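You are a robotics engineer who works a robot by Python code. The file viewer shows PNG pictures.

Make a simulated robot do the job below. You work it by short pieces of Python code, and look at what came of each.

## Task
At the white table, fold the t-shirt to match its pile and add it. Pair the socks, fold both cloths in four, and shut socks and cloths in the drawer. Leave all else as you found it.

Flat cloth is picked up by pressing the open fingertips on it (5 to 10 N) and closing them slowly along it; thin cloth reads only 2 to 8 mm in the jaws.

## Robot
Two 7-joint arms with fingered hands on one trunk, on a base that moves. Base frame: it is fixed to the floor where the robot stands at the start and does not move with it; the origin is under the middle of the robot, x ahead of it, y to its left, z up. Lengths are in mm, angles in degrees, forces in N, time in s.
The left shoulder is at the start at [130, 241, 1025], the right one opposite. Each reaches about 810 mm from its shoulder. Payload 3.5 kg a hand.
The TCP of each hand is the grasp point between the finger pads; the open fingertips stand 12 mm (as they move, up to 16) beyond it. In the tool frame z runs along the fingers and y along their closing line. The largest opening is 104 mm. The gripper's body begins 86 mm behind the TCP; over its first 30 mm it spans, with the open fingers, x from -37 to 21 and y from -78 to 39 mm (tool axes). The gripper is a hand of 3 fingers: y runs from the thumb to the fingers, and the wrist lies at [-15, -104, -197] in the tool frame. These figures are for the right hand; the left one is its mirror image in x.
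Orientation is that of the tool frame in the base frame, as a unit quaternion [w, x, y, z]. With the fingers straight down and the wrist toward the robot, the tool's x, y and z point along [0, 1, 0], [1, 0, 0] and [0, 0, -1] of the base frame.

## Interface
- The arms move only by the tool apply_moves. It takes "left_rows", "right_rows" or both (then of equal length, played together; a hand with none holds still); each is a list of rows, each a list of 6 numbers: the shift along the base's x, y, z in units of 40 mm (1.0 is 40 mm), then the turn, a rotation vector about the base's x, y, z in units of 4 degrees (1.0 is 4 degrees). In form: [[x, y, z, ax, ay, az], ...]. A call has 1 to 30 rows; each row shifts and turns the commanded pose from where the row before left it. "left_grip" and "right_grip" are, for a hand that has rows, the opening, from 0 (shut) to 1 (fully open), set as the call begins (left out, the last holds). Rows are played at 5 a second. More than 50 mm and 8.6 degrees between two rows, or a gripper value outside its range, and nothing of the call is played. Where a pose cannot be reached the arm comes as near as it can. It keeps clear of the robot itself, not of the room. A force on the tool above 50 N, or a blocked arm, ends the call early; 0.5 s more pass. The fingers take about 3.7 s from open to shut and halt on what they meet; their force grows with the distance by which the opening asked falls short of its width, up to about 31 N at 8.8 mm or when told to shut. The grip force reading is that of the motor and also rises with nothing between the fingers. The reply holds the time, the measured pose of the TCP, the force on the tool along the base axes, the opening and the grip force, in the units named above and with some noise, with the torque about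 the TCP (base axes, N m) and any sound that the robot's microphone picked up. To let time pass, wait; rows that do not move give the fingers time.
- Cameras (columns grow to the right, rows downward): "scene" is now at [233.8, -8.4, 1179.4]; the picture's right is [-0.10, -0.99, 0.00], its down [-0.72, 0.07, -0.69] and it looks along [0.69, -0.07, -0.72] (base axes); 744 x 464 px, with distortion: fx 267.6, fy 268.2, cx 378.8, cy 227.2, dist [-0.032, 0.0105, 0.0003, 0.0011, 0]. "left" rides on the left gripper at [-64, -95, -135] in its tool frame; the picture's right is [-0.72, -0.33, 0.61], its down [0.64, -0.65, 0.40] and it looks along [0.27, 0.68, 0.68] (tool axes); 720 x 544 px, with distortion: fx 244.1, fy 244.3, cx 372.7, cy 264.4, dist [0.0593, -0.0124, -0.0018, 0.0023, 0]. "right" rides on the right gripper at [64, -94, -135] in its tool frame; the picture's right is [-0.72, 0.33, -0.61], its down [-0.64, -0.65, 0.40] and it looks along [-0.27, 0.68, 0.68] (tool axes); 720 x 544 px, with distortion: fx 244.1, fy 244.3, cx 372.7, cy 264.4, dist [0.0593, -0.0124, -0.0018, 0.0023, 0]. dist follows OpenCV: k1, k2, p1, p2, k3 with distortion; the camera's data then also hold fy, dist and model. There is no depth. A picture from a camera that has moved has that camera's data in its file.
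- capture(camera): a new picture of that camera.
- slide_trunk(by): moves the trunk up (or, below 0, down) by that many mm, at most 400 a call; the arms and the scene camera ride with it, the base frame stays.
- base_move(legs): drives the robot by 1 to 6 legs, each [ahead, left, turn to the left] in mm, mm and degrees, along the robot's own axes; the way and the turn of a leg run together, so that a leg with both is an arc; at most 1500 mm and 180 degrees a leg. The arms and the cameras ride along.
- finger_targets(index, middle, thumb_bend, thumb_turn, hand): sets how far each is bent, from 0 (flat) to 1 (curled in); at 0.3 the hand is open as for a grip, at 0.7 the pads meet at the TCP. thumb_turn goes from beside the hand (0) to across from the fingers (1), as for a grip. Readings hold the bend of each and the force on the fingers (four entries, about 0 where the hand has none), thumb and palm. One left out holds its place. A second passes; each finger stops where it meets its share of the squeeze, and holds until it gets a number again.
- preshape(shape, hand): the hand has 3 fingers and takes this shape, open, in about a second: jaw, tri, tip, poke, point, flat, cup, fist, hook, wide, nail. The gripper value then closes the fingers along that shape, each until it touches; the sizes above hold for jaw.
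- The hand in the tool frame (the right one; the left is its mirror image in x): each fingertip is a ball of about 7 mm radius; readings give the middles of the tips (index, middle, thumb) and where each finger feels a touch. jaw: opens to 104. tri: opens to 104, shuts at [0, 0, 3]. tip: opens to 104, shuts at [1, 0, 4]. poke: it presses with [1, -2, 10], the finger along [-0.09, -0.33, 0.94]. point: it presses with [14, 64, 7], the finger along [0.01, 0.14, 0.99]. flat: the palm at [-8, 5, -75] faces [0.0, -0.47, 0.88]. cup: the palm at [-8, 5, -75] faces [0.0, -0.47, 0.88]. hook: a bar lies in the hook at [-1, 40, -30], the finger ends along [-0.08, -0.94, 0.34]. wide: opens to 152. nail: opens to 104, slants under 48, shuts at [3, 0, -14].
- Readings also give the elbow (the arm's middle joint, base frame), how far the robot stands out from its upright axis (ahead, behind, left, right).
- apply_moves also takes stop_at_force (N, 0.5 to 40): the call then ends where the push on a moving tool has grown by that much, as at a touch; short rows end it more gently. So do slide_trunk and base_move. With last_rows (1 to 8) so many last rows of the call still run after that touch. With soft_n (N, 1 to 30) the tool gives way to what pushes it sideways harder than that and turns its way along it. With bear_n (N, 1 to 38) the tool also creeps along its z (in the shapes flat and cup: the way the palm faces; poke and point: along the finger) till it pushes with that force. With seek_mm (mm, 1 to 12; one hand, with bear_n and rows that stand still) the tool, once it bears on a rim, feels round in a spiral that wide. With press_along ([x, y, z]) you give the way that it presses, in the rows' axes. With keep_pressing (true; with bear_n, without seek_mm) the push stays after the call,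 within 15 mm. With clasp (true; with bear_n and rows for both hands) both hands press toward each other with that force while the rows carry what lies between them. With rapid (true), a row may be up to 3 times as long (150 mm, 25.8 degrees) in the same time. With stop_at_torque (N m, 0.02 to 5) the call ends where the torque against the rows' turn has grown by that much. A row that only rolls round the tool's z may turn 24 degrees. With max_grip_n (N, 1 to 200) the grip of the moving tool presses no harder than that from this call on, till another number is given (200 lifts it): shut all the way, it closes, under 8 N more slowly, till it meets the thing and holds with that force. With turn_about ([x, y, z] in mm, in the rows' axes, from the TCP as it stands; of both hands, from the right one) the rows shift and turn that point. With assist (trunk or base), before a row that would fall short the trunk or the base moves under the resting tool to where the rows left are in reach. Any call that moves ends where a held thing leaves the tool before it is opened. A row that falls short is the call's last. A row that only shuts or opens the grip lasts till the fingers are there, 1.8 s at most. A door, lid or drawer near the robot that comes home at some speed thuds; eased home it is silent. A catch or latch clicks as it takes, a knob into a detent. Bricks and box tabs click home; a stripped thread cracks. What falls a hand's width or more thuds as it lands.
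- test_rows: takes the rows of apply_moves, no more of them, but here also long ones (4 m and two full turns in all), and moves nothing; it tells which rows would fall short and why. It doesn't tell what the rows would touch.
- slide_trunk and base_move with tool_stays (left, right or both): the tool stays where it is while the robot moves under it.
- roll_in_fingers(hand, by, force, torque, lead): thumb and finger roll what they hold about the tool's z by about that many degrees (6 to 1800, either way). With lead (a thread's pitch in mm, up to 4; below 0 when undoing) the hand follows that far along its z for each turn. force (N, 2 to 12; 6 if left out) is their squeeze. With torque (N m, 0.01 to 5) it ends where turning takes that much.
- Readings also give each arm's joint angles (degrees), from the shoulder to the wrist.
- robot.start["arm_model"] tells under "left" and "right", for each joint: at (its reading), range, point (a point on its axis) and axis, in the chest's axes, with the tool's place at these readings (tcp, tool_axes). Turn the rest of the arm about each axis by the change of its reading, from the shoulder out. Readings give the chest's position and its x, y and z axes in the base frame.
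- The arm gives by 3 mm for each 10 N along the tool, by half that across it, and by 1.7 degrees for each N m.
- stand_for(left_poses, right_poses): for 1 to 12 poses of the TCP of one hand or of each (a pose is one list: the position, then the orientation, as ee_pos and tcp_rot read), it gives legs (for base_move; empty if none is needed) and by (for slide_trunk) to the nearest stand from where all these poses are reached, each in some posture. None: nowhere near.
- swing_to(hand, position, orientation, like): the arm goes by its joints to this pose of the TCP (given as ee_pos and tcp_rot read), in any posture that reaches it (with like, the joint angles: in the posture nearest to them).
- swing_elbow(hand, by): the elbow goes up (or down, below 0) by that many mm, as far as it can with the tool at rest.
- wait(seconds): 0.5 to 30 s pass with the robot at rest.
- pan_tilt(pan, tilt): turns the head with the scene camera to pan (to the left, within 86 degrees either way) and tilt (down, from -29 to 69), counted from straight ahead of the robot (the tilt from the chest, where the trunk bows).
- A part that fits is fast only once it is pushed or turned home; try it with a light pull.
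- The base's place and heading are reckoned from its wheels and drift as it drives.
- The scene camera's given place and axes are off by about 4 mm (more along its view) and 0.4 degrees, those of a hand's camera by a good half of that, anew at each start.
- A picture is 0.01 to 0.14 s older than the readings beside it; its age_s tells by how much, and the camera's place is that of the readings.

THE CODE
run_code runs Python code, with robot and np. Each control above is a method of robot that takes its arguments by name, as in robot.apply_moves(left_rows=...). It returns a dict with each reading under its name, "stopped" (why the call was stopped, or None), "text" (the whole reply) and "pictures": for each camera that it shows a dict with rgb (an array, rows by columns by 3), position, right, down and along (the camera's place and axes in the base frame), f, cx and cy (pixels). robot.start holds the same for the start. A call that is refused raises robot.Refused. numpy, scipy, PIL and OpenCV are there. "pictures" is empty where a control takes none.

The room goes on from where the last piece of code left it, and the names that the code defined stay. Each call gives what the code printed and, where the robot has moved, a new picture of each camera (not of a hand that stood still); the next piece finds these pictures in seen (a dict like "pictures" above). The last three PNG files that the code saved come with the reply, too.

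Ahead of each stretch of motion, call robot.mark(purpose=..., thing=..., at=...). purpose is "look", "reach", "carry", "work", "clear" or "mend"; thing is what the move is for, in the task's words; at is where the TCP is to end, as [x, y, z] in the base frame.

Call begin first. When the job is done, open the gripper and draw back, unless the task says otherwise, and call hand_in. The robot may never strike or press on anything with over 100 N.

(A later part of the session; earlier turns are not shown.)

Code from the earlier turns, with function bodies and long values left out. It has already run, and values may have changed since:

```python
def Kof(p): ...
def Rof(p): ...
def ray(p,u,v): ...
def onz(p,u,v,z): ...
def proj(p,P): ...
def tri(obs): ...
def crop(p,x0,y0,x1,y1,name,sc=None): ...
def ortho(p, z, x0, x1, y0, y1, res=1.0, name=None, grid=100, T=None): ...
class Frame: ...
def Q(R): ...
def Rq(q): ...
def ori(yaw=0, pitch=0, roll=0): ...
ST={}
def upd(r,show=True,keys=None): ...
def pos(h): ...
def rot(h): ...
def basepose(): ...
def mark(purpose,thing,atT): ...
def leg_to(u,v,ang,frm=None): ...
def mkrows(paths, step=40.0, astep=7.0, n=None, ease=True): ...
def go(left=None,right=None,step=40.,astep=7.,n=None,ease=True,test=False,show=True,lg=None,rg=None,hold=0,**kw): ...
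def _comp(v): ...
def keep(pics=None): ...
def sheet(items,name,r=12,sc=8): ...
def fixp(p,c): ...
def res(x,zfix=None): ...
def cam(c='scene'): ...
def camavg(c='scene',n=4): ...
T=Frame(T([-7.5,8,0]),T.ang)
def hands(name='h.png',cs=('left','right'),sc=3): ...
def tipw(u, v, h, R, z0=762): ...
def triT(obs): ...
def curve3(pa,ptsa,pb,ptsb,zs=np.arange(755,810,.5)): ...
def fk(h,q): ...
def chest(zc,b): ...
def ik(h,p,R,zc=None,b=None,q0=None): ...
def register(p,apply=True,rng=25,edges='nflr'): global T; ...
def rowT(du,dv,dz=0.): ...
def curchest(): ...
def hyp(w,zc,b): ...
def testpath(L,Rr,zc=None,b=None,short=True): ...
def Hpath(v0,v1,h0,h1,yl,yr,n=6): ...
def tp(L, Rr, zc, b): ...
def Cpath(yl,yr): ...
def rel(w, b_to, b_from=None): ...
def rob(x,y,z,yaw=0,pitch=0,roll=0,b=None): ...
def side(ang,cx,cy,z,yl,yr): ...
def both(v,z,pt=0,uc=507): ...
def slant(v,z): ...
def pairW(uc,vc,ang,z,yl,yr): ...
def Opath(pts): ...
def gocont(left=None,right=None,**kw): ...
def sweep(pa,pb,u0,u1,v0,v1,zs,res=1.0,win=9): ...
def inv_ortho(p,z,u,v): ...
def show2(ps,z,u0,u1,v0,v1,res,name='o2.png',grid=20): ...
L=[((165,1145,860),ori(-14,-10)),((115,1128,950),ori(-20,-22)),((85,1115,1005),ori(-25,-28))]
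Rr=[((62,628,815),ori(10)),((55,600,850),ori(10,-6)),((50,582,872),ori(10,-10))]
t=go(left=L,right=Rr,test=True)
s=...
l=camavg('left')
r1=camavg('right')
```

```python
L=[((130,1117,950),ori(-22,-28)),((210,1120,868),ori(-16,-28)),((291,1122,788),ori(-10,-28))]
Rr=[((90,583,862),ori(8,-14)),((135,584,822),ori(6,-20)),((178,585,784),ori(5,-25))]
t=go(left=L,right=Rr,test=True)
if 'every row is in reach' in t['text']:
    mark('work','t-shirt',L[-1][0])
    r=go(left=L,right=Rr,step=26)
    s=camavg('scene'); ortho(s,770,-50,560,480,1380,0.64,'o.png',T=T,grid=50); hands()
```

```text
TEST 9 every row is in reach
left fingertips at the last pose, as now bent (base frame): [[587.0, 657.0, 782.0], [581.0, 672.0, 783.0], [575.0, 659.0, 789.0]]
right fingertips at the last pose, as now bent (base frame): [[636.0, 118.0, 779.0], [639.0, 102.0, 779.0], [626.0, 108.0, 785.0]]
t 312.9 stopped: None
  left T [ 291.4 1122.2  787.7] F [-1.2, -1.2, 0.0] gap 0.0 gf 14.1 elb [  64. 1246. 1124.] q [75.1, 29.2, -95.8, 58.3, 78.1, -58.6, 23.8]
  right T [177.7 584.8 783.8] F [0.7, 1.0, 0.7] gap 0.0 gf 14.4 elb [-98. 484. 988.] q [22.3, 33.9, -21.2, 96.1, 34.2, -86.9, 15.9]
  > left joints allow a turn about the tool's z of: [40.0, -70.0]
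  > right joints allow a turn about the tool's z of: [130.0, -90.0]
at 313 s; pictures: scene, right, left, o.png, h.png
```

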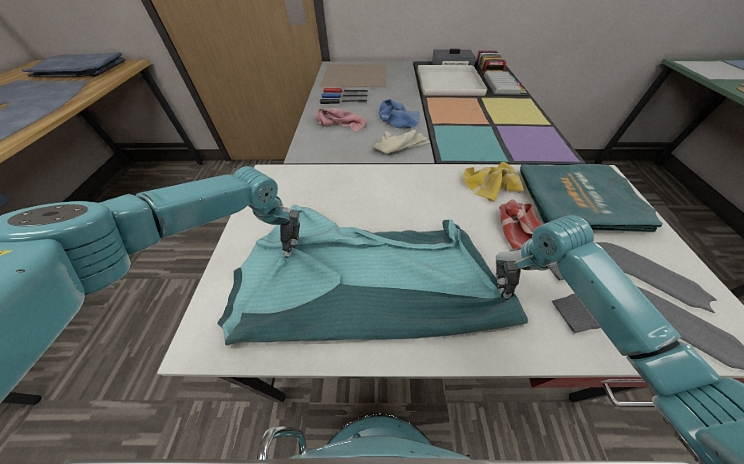

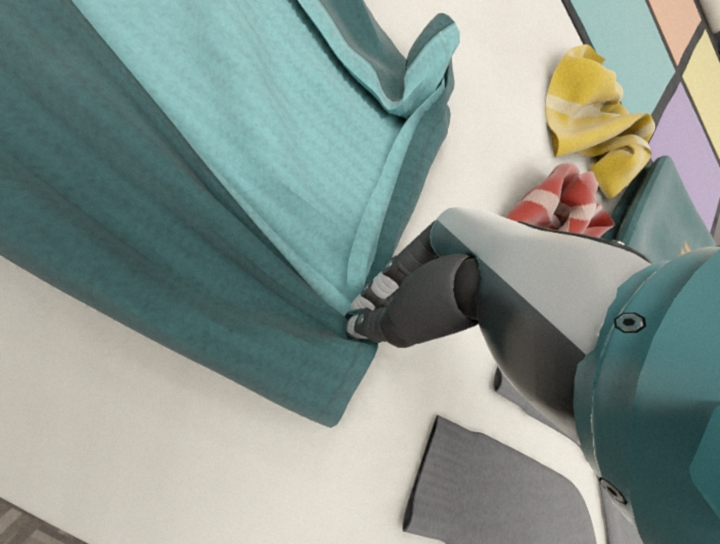

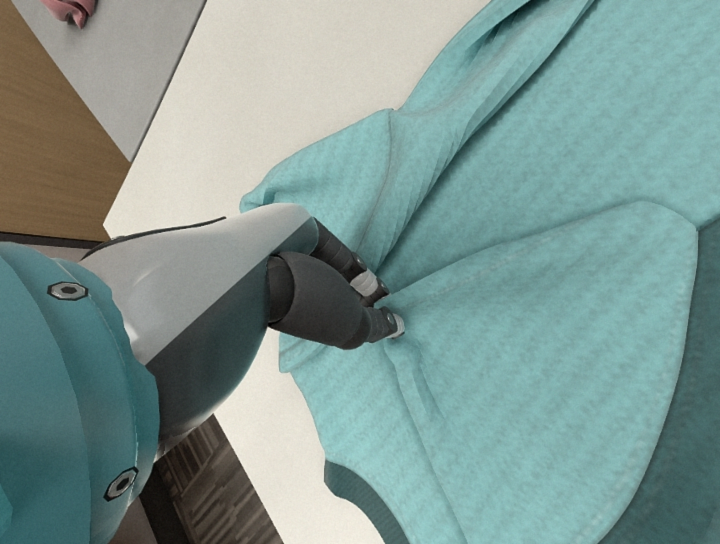

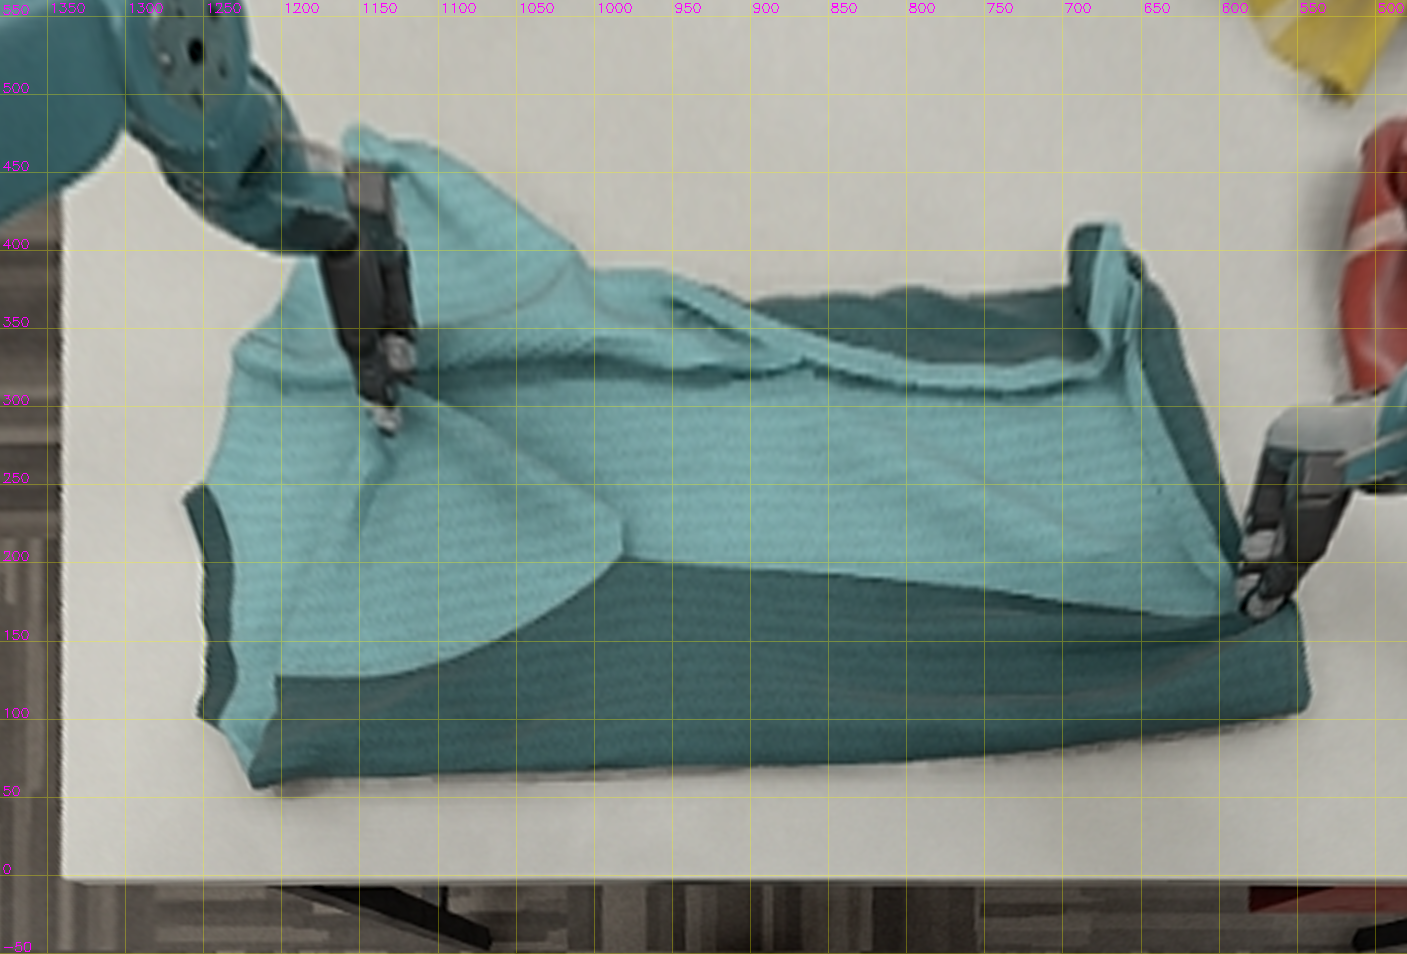

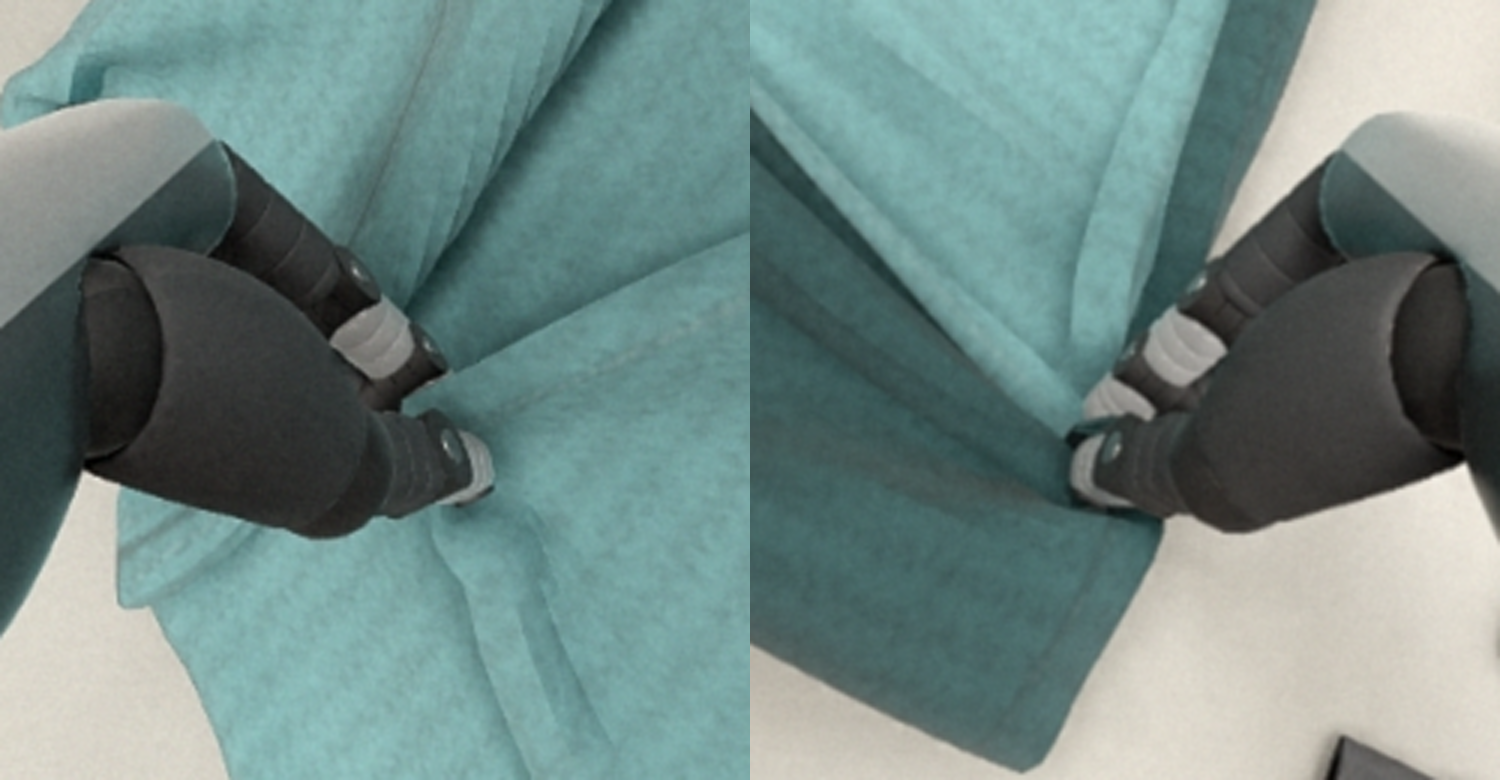

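```python
b=list(basepose())
Lp=[((455,1140,815),ori(-15)),((455,1140,774),ori(-15)),((420,1130,900),ori(-12,5)),((335,1120,1010),ori(-10,10)),((215,1115,900),ori(-8,15)),((95,1110,790),ori(-5,20)),((60,1110,790),ori(-5,10))]
Rp=[((375,680,830),ori(10)),((375,680,785),ori(10)),((400,620,830),ori(10)),((375,585,880),ori(8,10)),((320,582,830),ori(5,15)),((265,580,785),ori(5,20)),((230,580,785),ori(5,10))]
for zc in (1230,1200,1180,1160):
    print(zc,tp(Lp,Rp,zc,b))
```

```text
1230 [('left', 'row 2, 3 ', 'the arm is stretched', '12.0')]
1200 [('left', 'row 3 ', 'the arm is stretched', '13.0')]
1180 []
1160 [('left', 'row 7, 8 ', 'joint 4 at its end (1 is at the shoulder)', '112.0')]
at 313 s; pictures: scene
```

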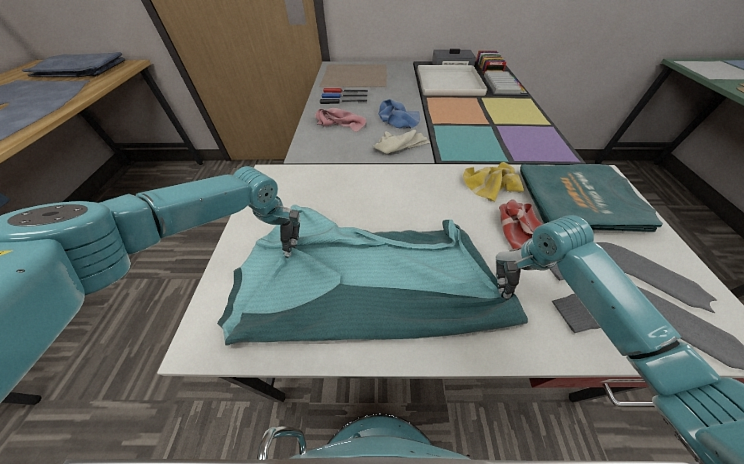

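```python
mark('clear','t-shirt',(225,575,790))
r=go(left=[((293,1122,787),ori(-10,-18))],right=[((182,584,783),ori(5,-10))],n=4,lg=0.24,rg=0.24,show=False)
r=gocont(left=[((312,1122,790),ori(-10,-8))],right=[((225,574,781),ori(5,0))],n=4,show=False)
mark('reach','t-shirt',(440,1140,820))
r=gocont(left=[((330,1125,830),ori(-12,0)),((425,1138,872),ori(-15,3))],right=[((245,585,830),ori(8)),((362,665,905),ori(12))],lg=0.38,rg=0.42,show=False)
r=robot.slide_trunk(by=-50); upd(r)
s=camavg('scene'); l=camavg('left'); r1=camavg('right')
ortho(s,770,-50,560,480,1380,0.64,'o.png',T=T,grid=50); hands()
```

```text
t 318.8 stopped: None
  left T [ 424.8 1137.7  823.1] F [-0.2, 0.2, -0.3] gap 40.0 gf 0.1 elb [  50. 1260. 1032.] q [62.6, 31.1, -52.1, 62.2, 50.6, -49.5, 8.0]
  right T [361.9 664.4 856.1] F [0.8, 0.3, -0.3] gap 41.8 gf 0.0 elb [ 10. 545. 963.] q [45.1, 21.3, -22.6, 87.3, 27.0, -76.7, 8.8]
at 319 s; pictures: scene, right, left, o.png, h.png
```

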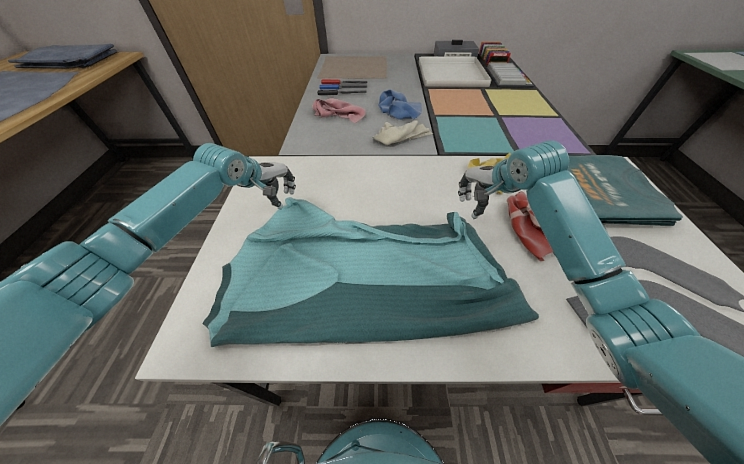

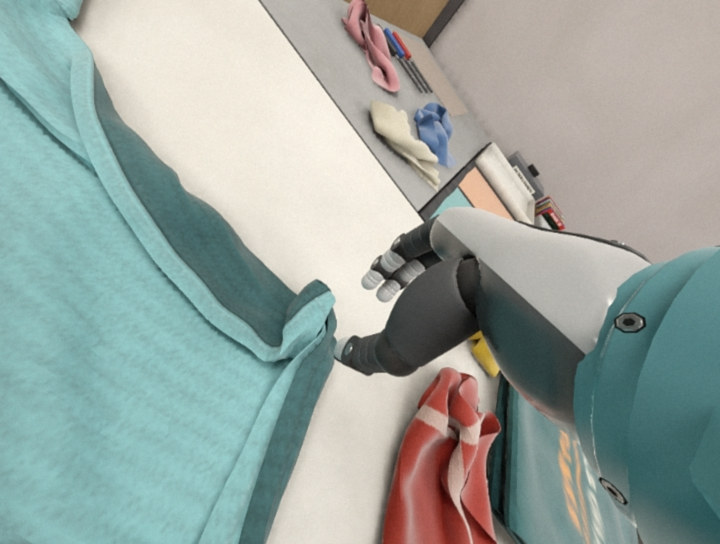

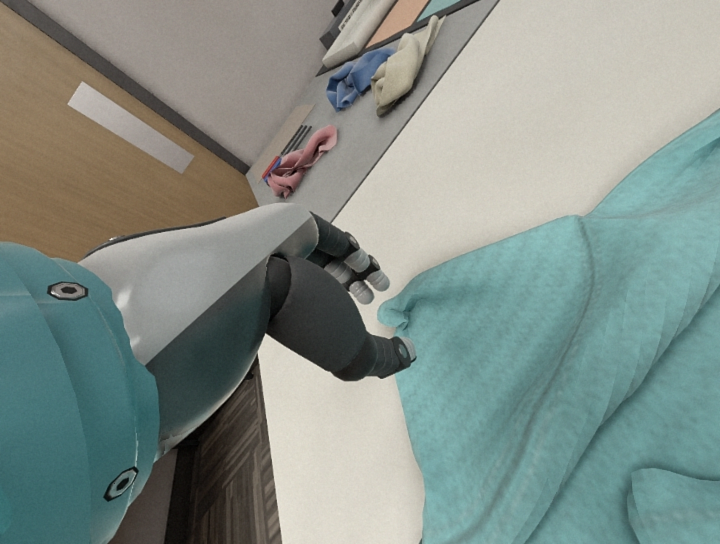

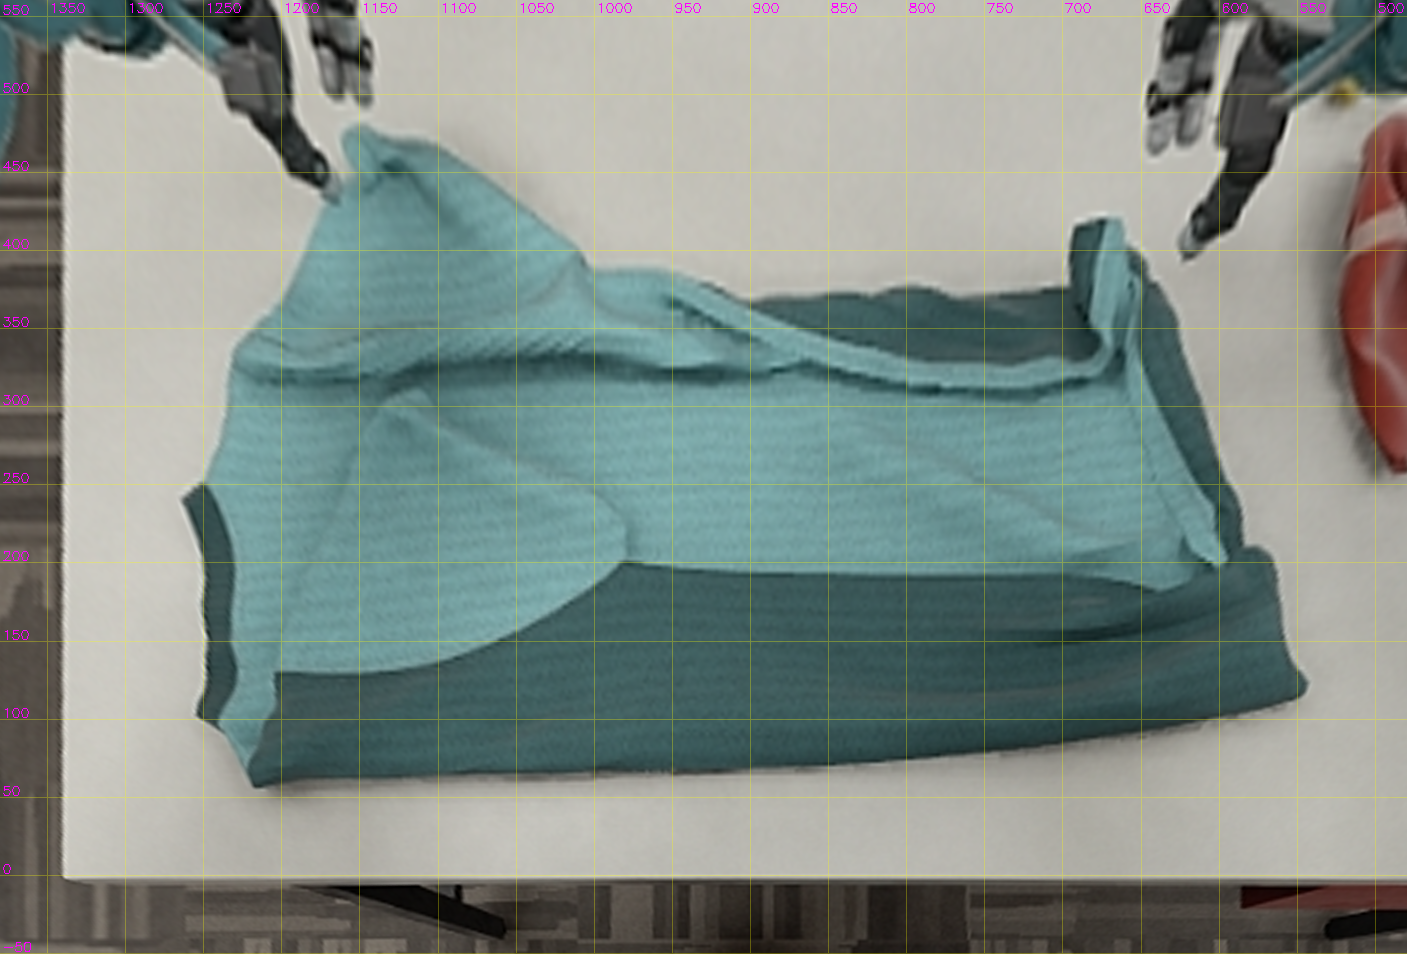

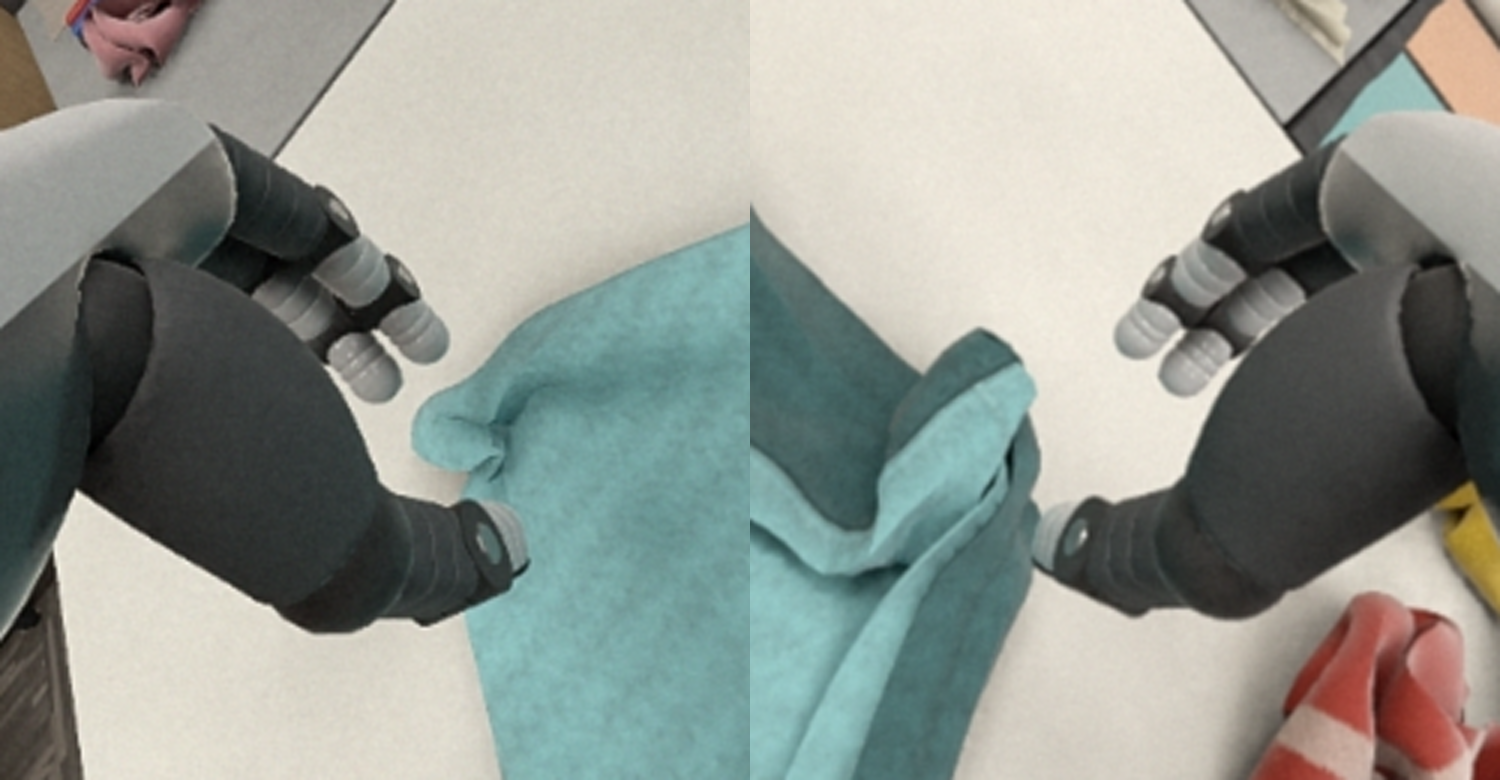

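```python
show2([r1,s],800,290,430,610,750,.2)
show2([l,s],780,380,500,1070,1200,.19,'o.png')
crop(s,440,250,560,340,'s.png',10)
print(T.inv(r1['position']),T.inv(l['position']),T.inv(s['position']))
```

```text
[253.13575582 706.22703012 992.616969  ] [ 310.19088125 1104.2281682   952.96567012] [ -94.63945665  881.90116005 1323.60554733]
at 319 s; pictures: o2.png, o.png, s.png
```

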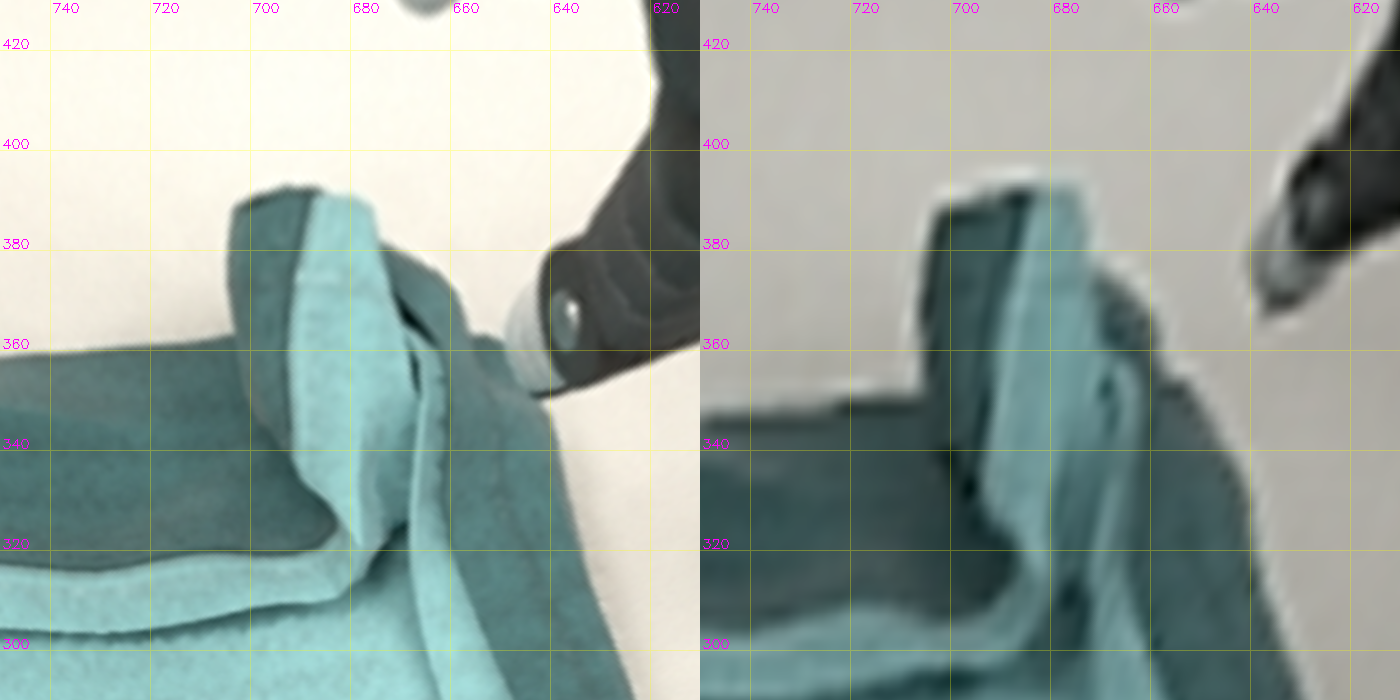

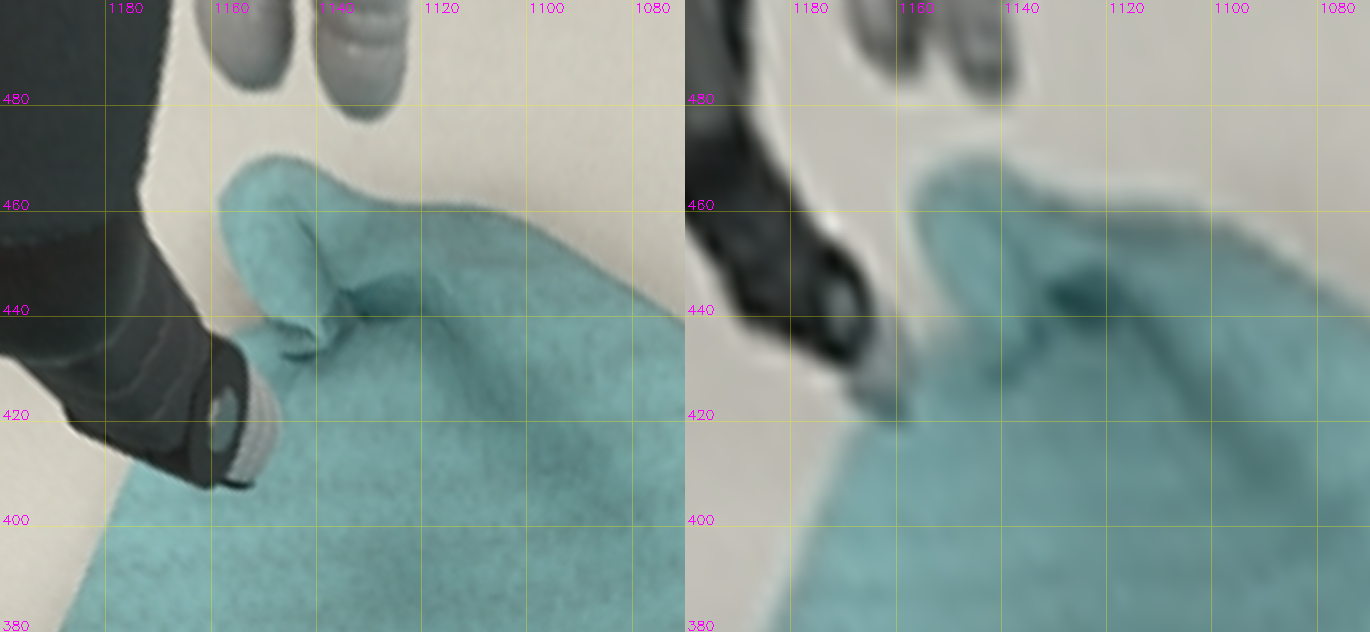

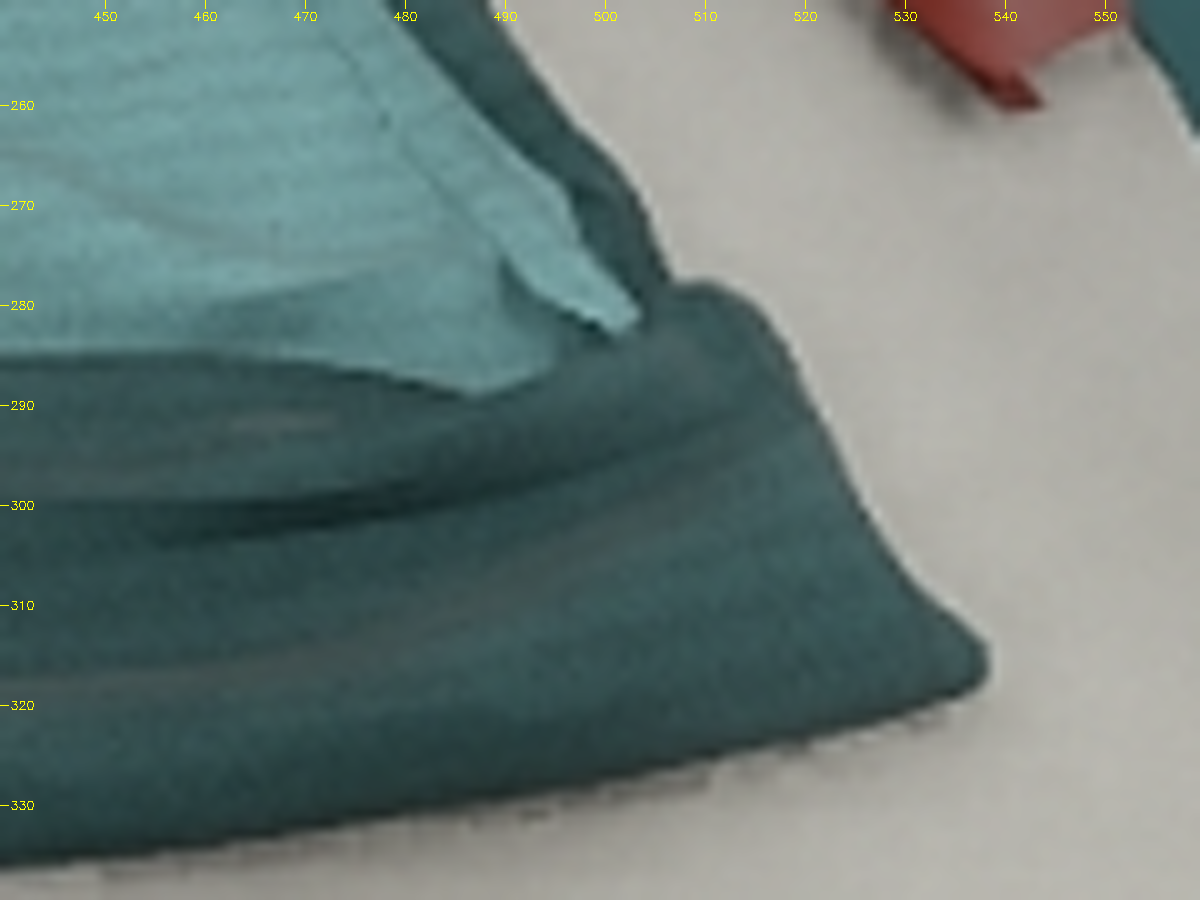

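```python
L=[((440,1120,812),ori(-15)),((446,1113,790),ori(-15)),((446,1112,775),ori(-15))]
Rr=[((380,682,848),ori(55)),((386,688,825),ori(82)),((386,688,790),ori(82))]
L2=[((455,1105,830),ori(-15,5)),((440,1100,900),ori(-15,8)),((335,1095,1005),ori(-12,10))]
R2=[((425,640,825),ori(45)),((450,580,848),ori(5)),((372,570,882),ori(0,8))]
t=go(left=L+L2,right=Rr+R2,test=True)
if 'every row is in reach' in t['text']:
    mark('reach','t-shirt',Rr[-1][0])
    r=go(left=L,right=Rr,lg=0.38,rg=0.4,step=25,astep=8)
    hands('h0.png')
```

```text
TEST 31 right hand would fall short: row 7, 8 (row 7: the arm is stretched; short by 34.0 mm and 2.0 degrees; another posture of the arm reaches the last pose; with assist the robot looks for a place from which the rows are in reach)
left fingertips at the last pose, as now bent (base frame): [[662.0, 644.0, 1005.0], [660.0, 661.0, 1005.0], [607.0, 645.0, 996.0]]
right fingertips at the last pose, as now bent (base frame): [[850.0, 172.0, 881.0], [856.0, 156.0, 881.0], [798.0, 149.0, 874.0]]
at 319 s; pictures: scene
```

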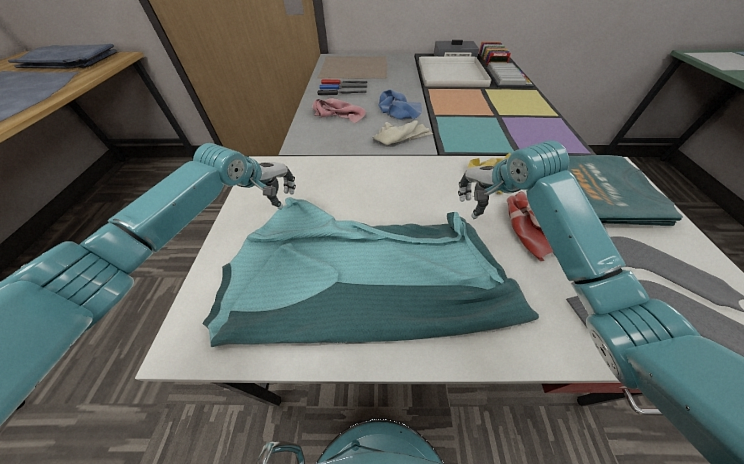

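```python
for yaw,roll in [(75,-15),(75,-22),(65,-18)]:
    Rr=[((378,682,848),ori(52,0,roll*.6)),((380,688,825),ori(yaw,0,roll)),((385,688,790),ori(yaw,0,roll))]
    R2=[((425,640,825),ori(45,5,roll*.7)),((450,580,848),ori(5,8)),((372,570,882),ori(0,8))]
    t=go(left=L+L2,right=Rr+R2,test=True)
    if 'every row is in reach' in t['text']:
        print(yaw,roll)
        mark('reach','t-shirt',Rr[-1][0])
        r=go(left=L,right=Rr,lg=0.38,rg=0.4,step=25,astep=8)
        hands('h0.png'); break
```

```text
TEST 29 every row is in reach
left fingertips at the last pose, as now bent (base frame): [[662.0, 644.0, 1005.0], [660.0, 661.0, 1005.0], [607.0, 645.0, 996.0]]
right fingertips at the last pose, as now bent (base frame): [[850.0, 172.0, 881.0], [856.0, 156.0, 881.0], [798.0, 149.0, 874.0]]
75 -15
t 321.6 stopped: None
  left T [ 445.9 1112.2  774.1] F [-0.6, -0.1, -0.2] gap 40.0 gf 0.1 elb [  78. 1195. 1034.] q [66.4, 17.8, -52.9, 38.1, 52.9, -43.2, -2.2]
  right T [385.2 688.5 788.8] F [1.8, -2.2, -1.3] gap 41.4 gf 0.0 elb [ 46. 556. 995.] q [54.9, 19.6, -30.7, 55.3, 64.0, -64.8, -74.3]
  > left joints allow a turn about the tool's z of: [0.0, -60.0]
  > right joints allow a turn about the tool's z of: [170.0, -20.0]
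at 322 s; pictures: scene, right, left, h0.png
```

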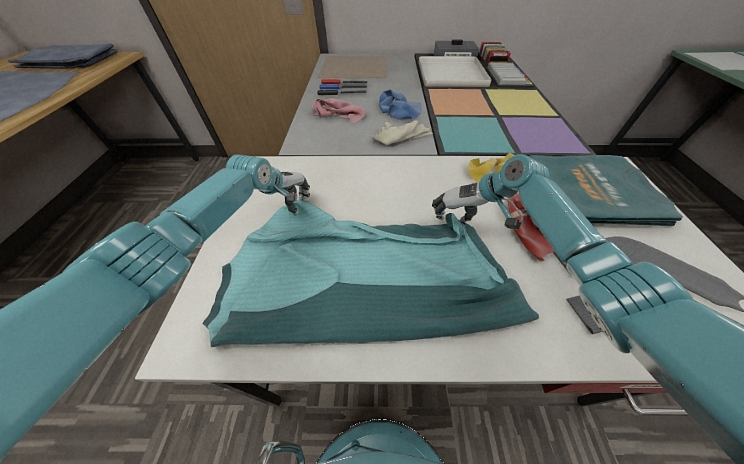

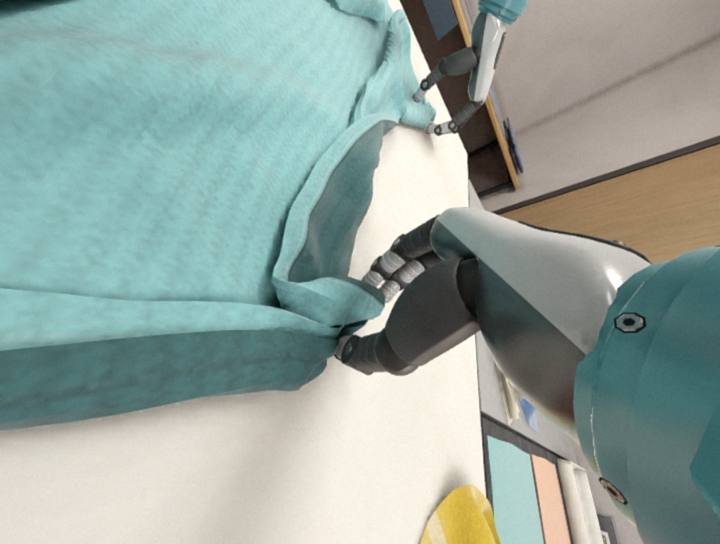

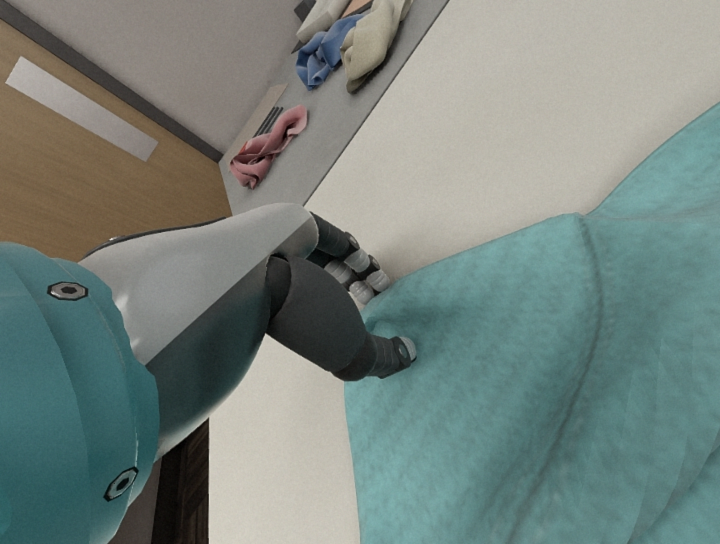

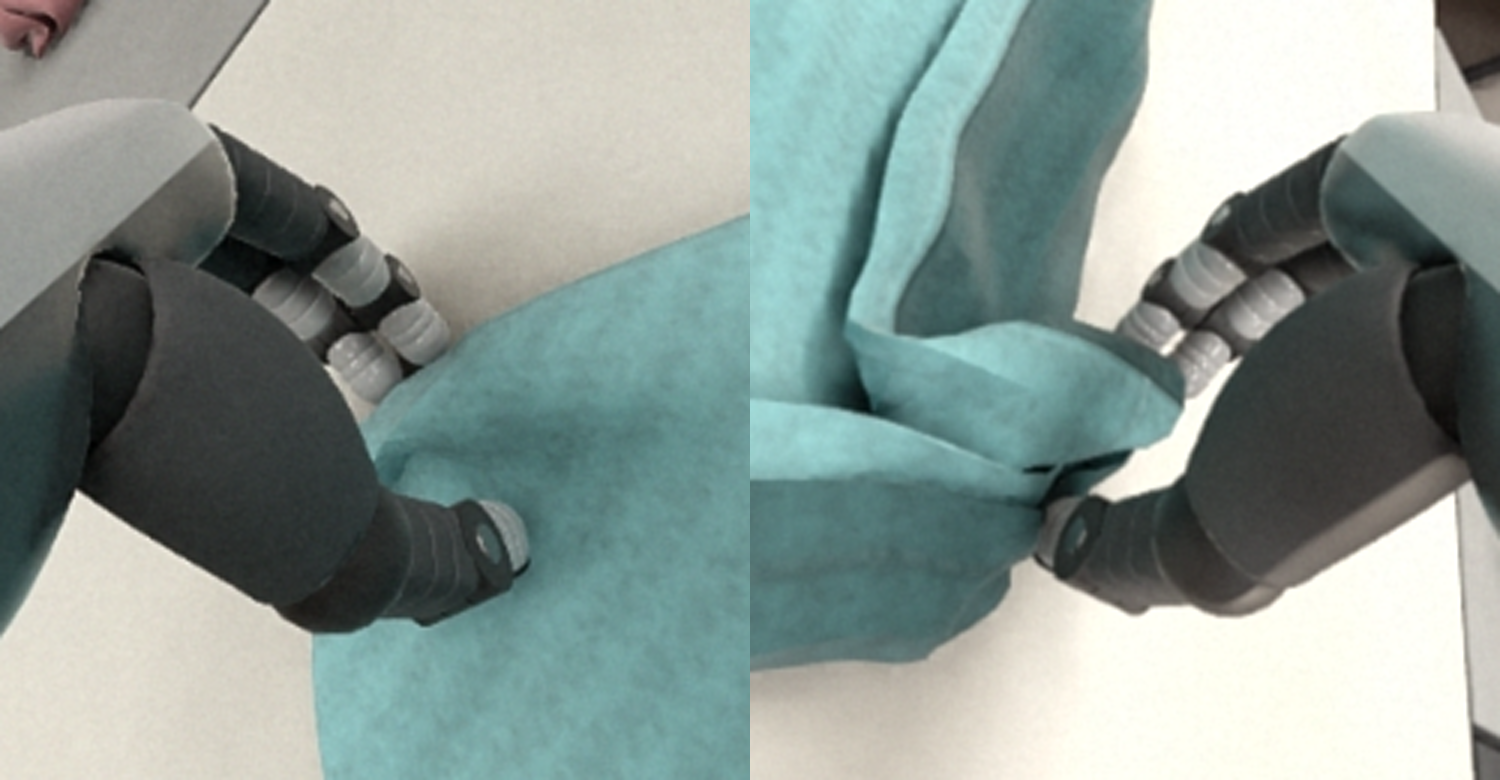

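```python
r=go(left=[((438,1114,773.5),None)],right=[((386,688,794),None)],n=10,ease=False,lg=0,rg=0,max_grip_n=14)
print(ST['left_fingertips'],ST['right_fingertips']); hands()
```

```text
t 324.5 stopped: None
  left T [ 438.4 1113.6  774.1] F [0.6, -0.2, 2.1] gap 0.0 gf 13.9 elb [  71. 1206. 1028.] q [64.6, 20.2, -53.2, 43.5, 51.3, -44.4, 1.1]
  right T [385.5 687.7 793.5] F [1.6, -1.7, -1.2] gap 0.0 gf 14.1 elb [ 46. 554. 996.] q [55.1, 19.8, -30.7, 56.0, 63.9, -65.4, -73.7]
  > left joints allow a turn about the tool's z of: [10.0, -60.0]
  > right joints allow a turn about the tool's z of: [170.0, -20.0]
[[-6.7, 4.0, 3.9], [11.7, 2.6, 4.3], [0.6, -11.0, 3.7]] [[8.8, 0.9, 4.6], [-11.2, 1.0, 3.3], [-1.2, -3.5, 1.8]]
at 325 s; pictures: scene, right, left, h.png
```

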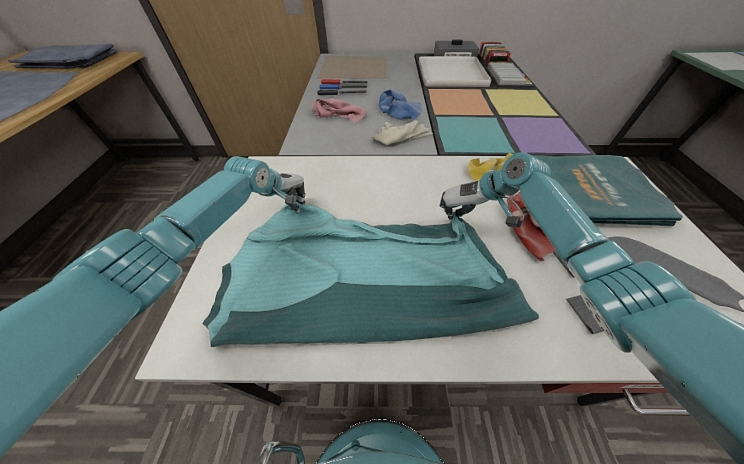

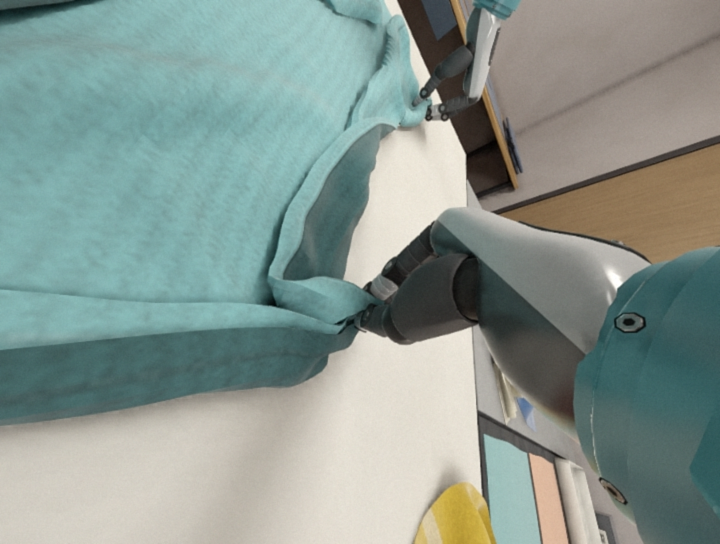

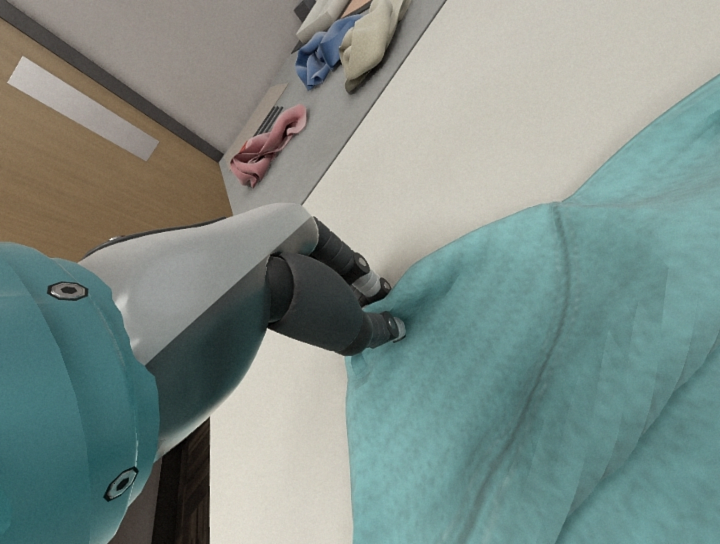

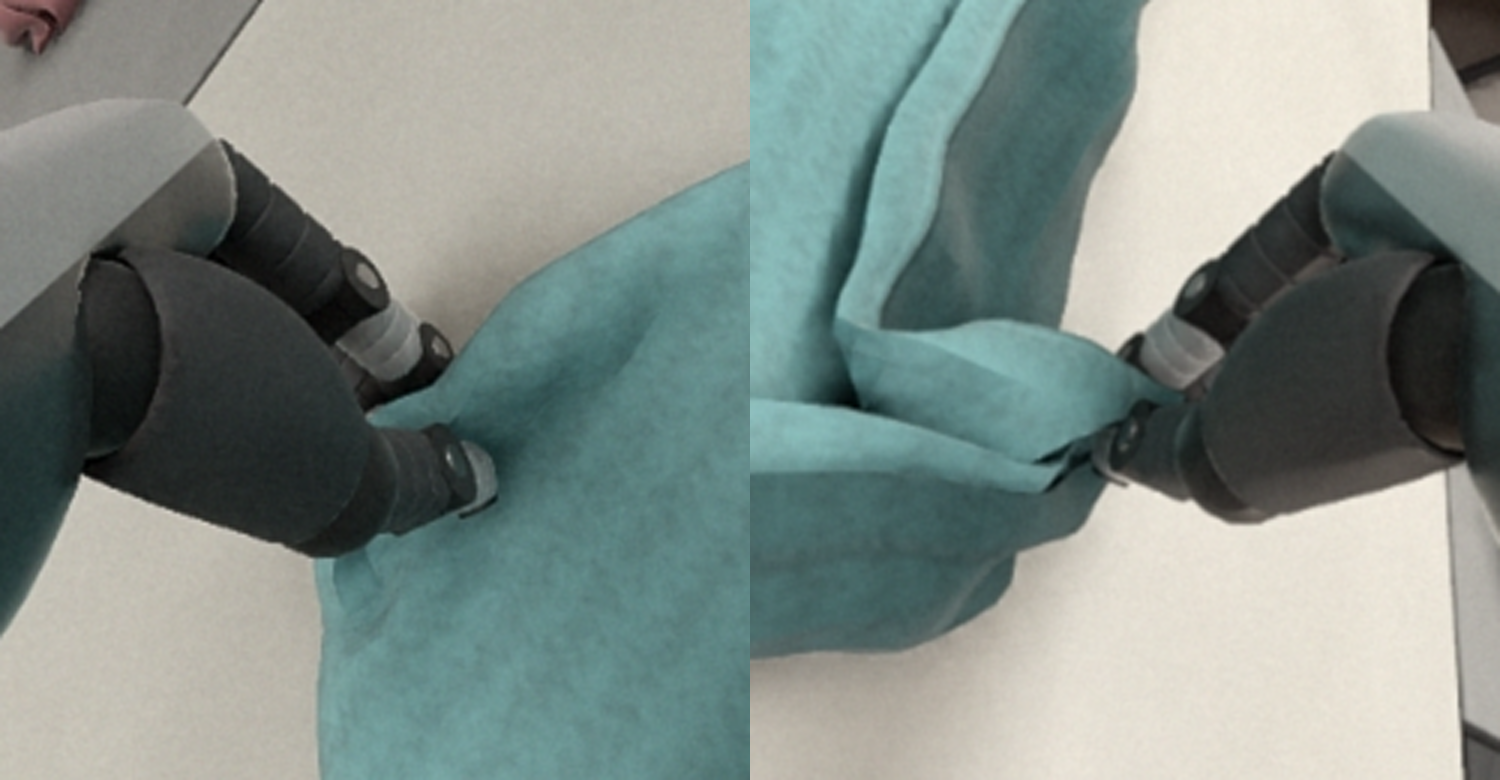

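```python
L2=[((452,1106,830),ori(-15,5)),((450,1100,890),ori(-15,8))]
R2=[((420,640,825),ori(45,5,-10)),((448,582,848),ori(5,8))]
mark('work','t-shirt',R2[-1][0])
r=go(left=L2,right=R2,step=22,astep=7)
print(ST['left_fingertips'],ST['right_fingertips'])
s=camavg('scene'); crop(s,170,120,580,380,'s.png',3); hands()
```

```text
t 327.8 stopped: None
  left T [ 449.6 1099.9  888.6] F [-0.7, -0.3, -0.8] gap 0.0 gf 13.8 elb [  67. 1247. 1052.] q [68.3, 28.3, -52.0, 65.1, 47.4, -53.5, 13.2]
  right T [449.  582.2 848. ] F [-1.1, -0.1, -0.5] gap 0.0 gf 13.6 elb [ 42. 543. 996.] q [54.1, 21.2, -19.1, 61.3, 28.7, -56.6, 0.5]
  > left joints allow a turn about the tool's z of: [40.0, -90.0]
  > right joints allow a turn about the tool's z of: [80.0, -40.0]
[[-6.7, 4.0, 3.9], [11.7, 2.6, 4.3], [0.6, -11.0, 3.7]] [[4.4, 0.4, 3.0], [-11.9, 1.7, 3.9], [-4.6, -3.8, 3.2]]
at 328 s; pictures: scene, right, left, s.png, h.png
```

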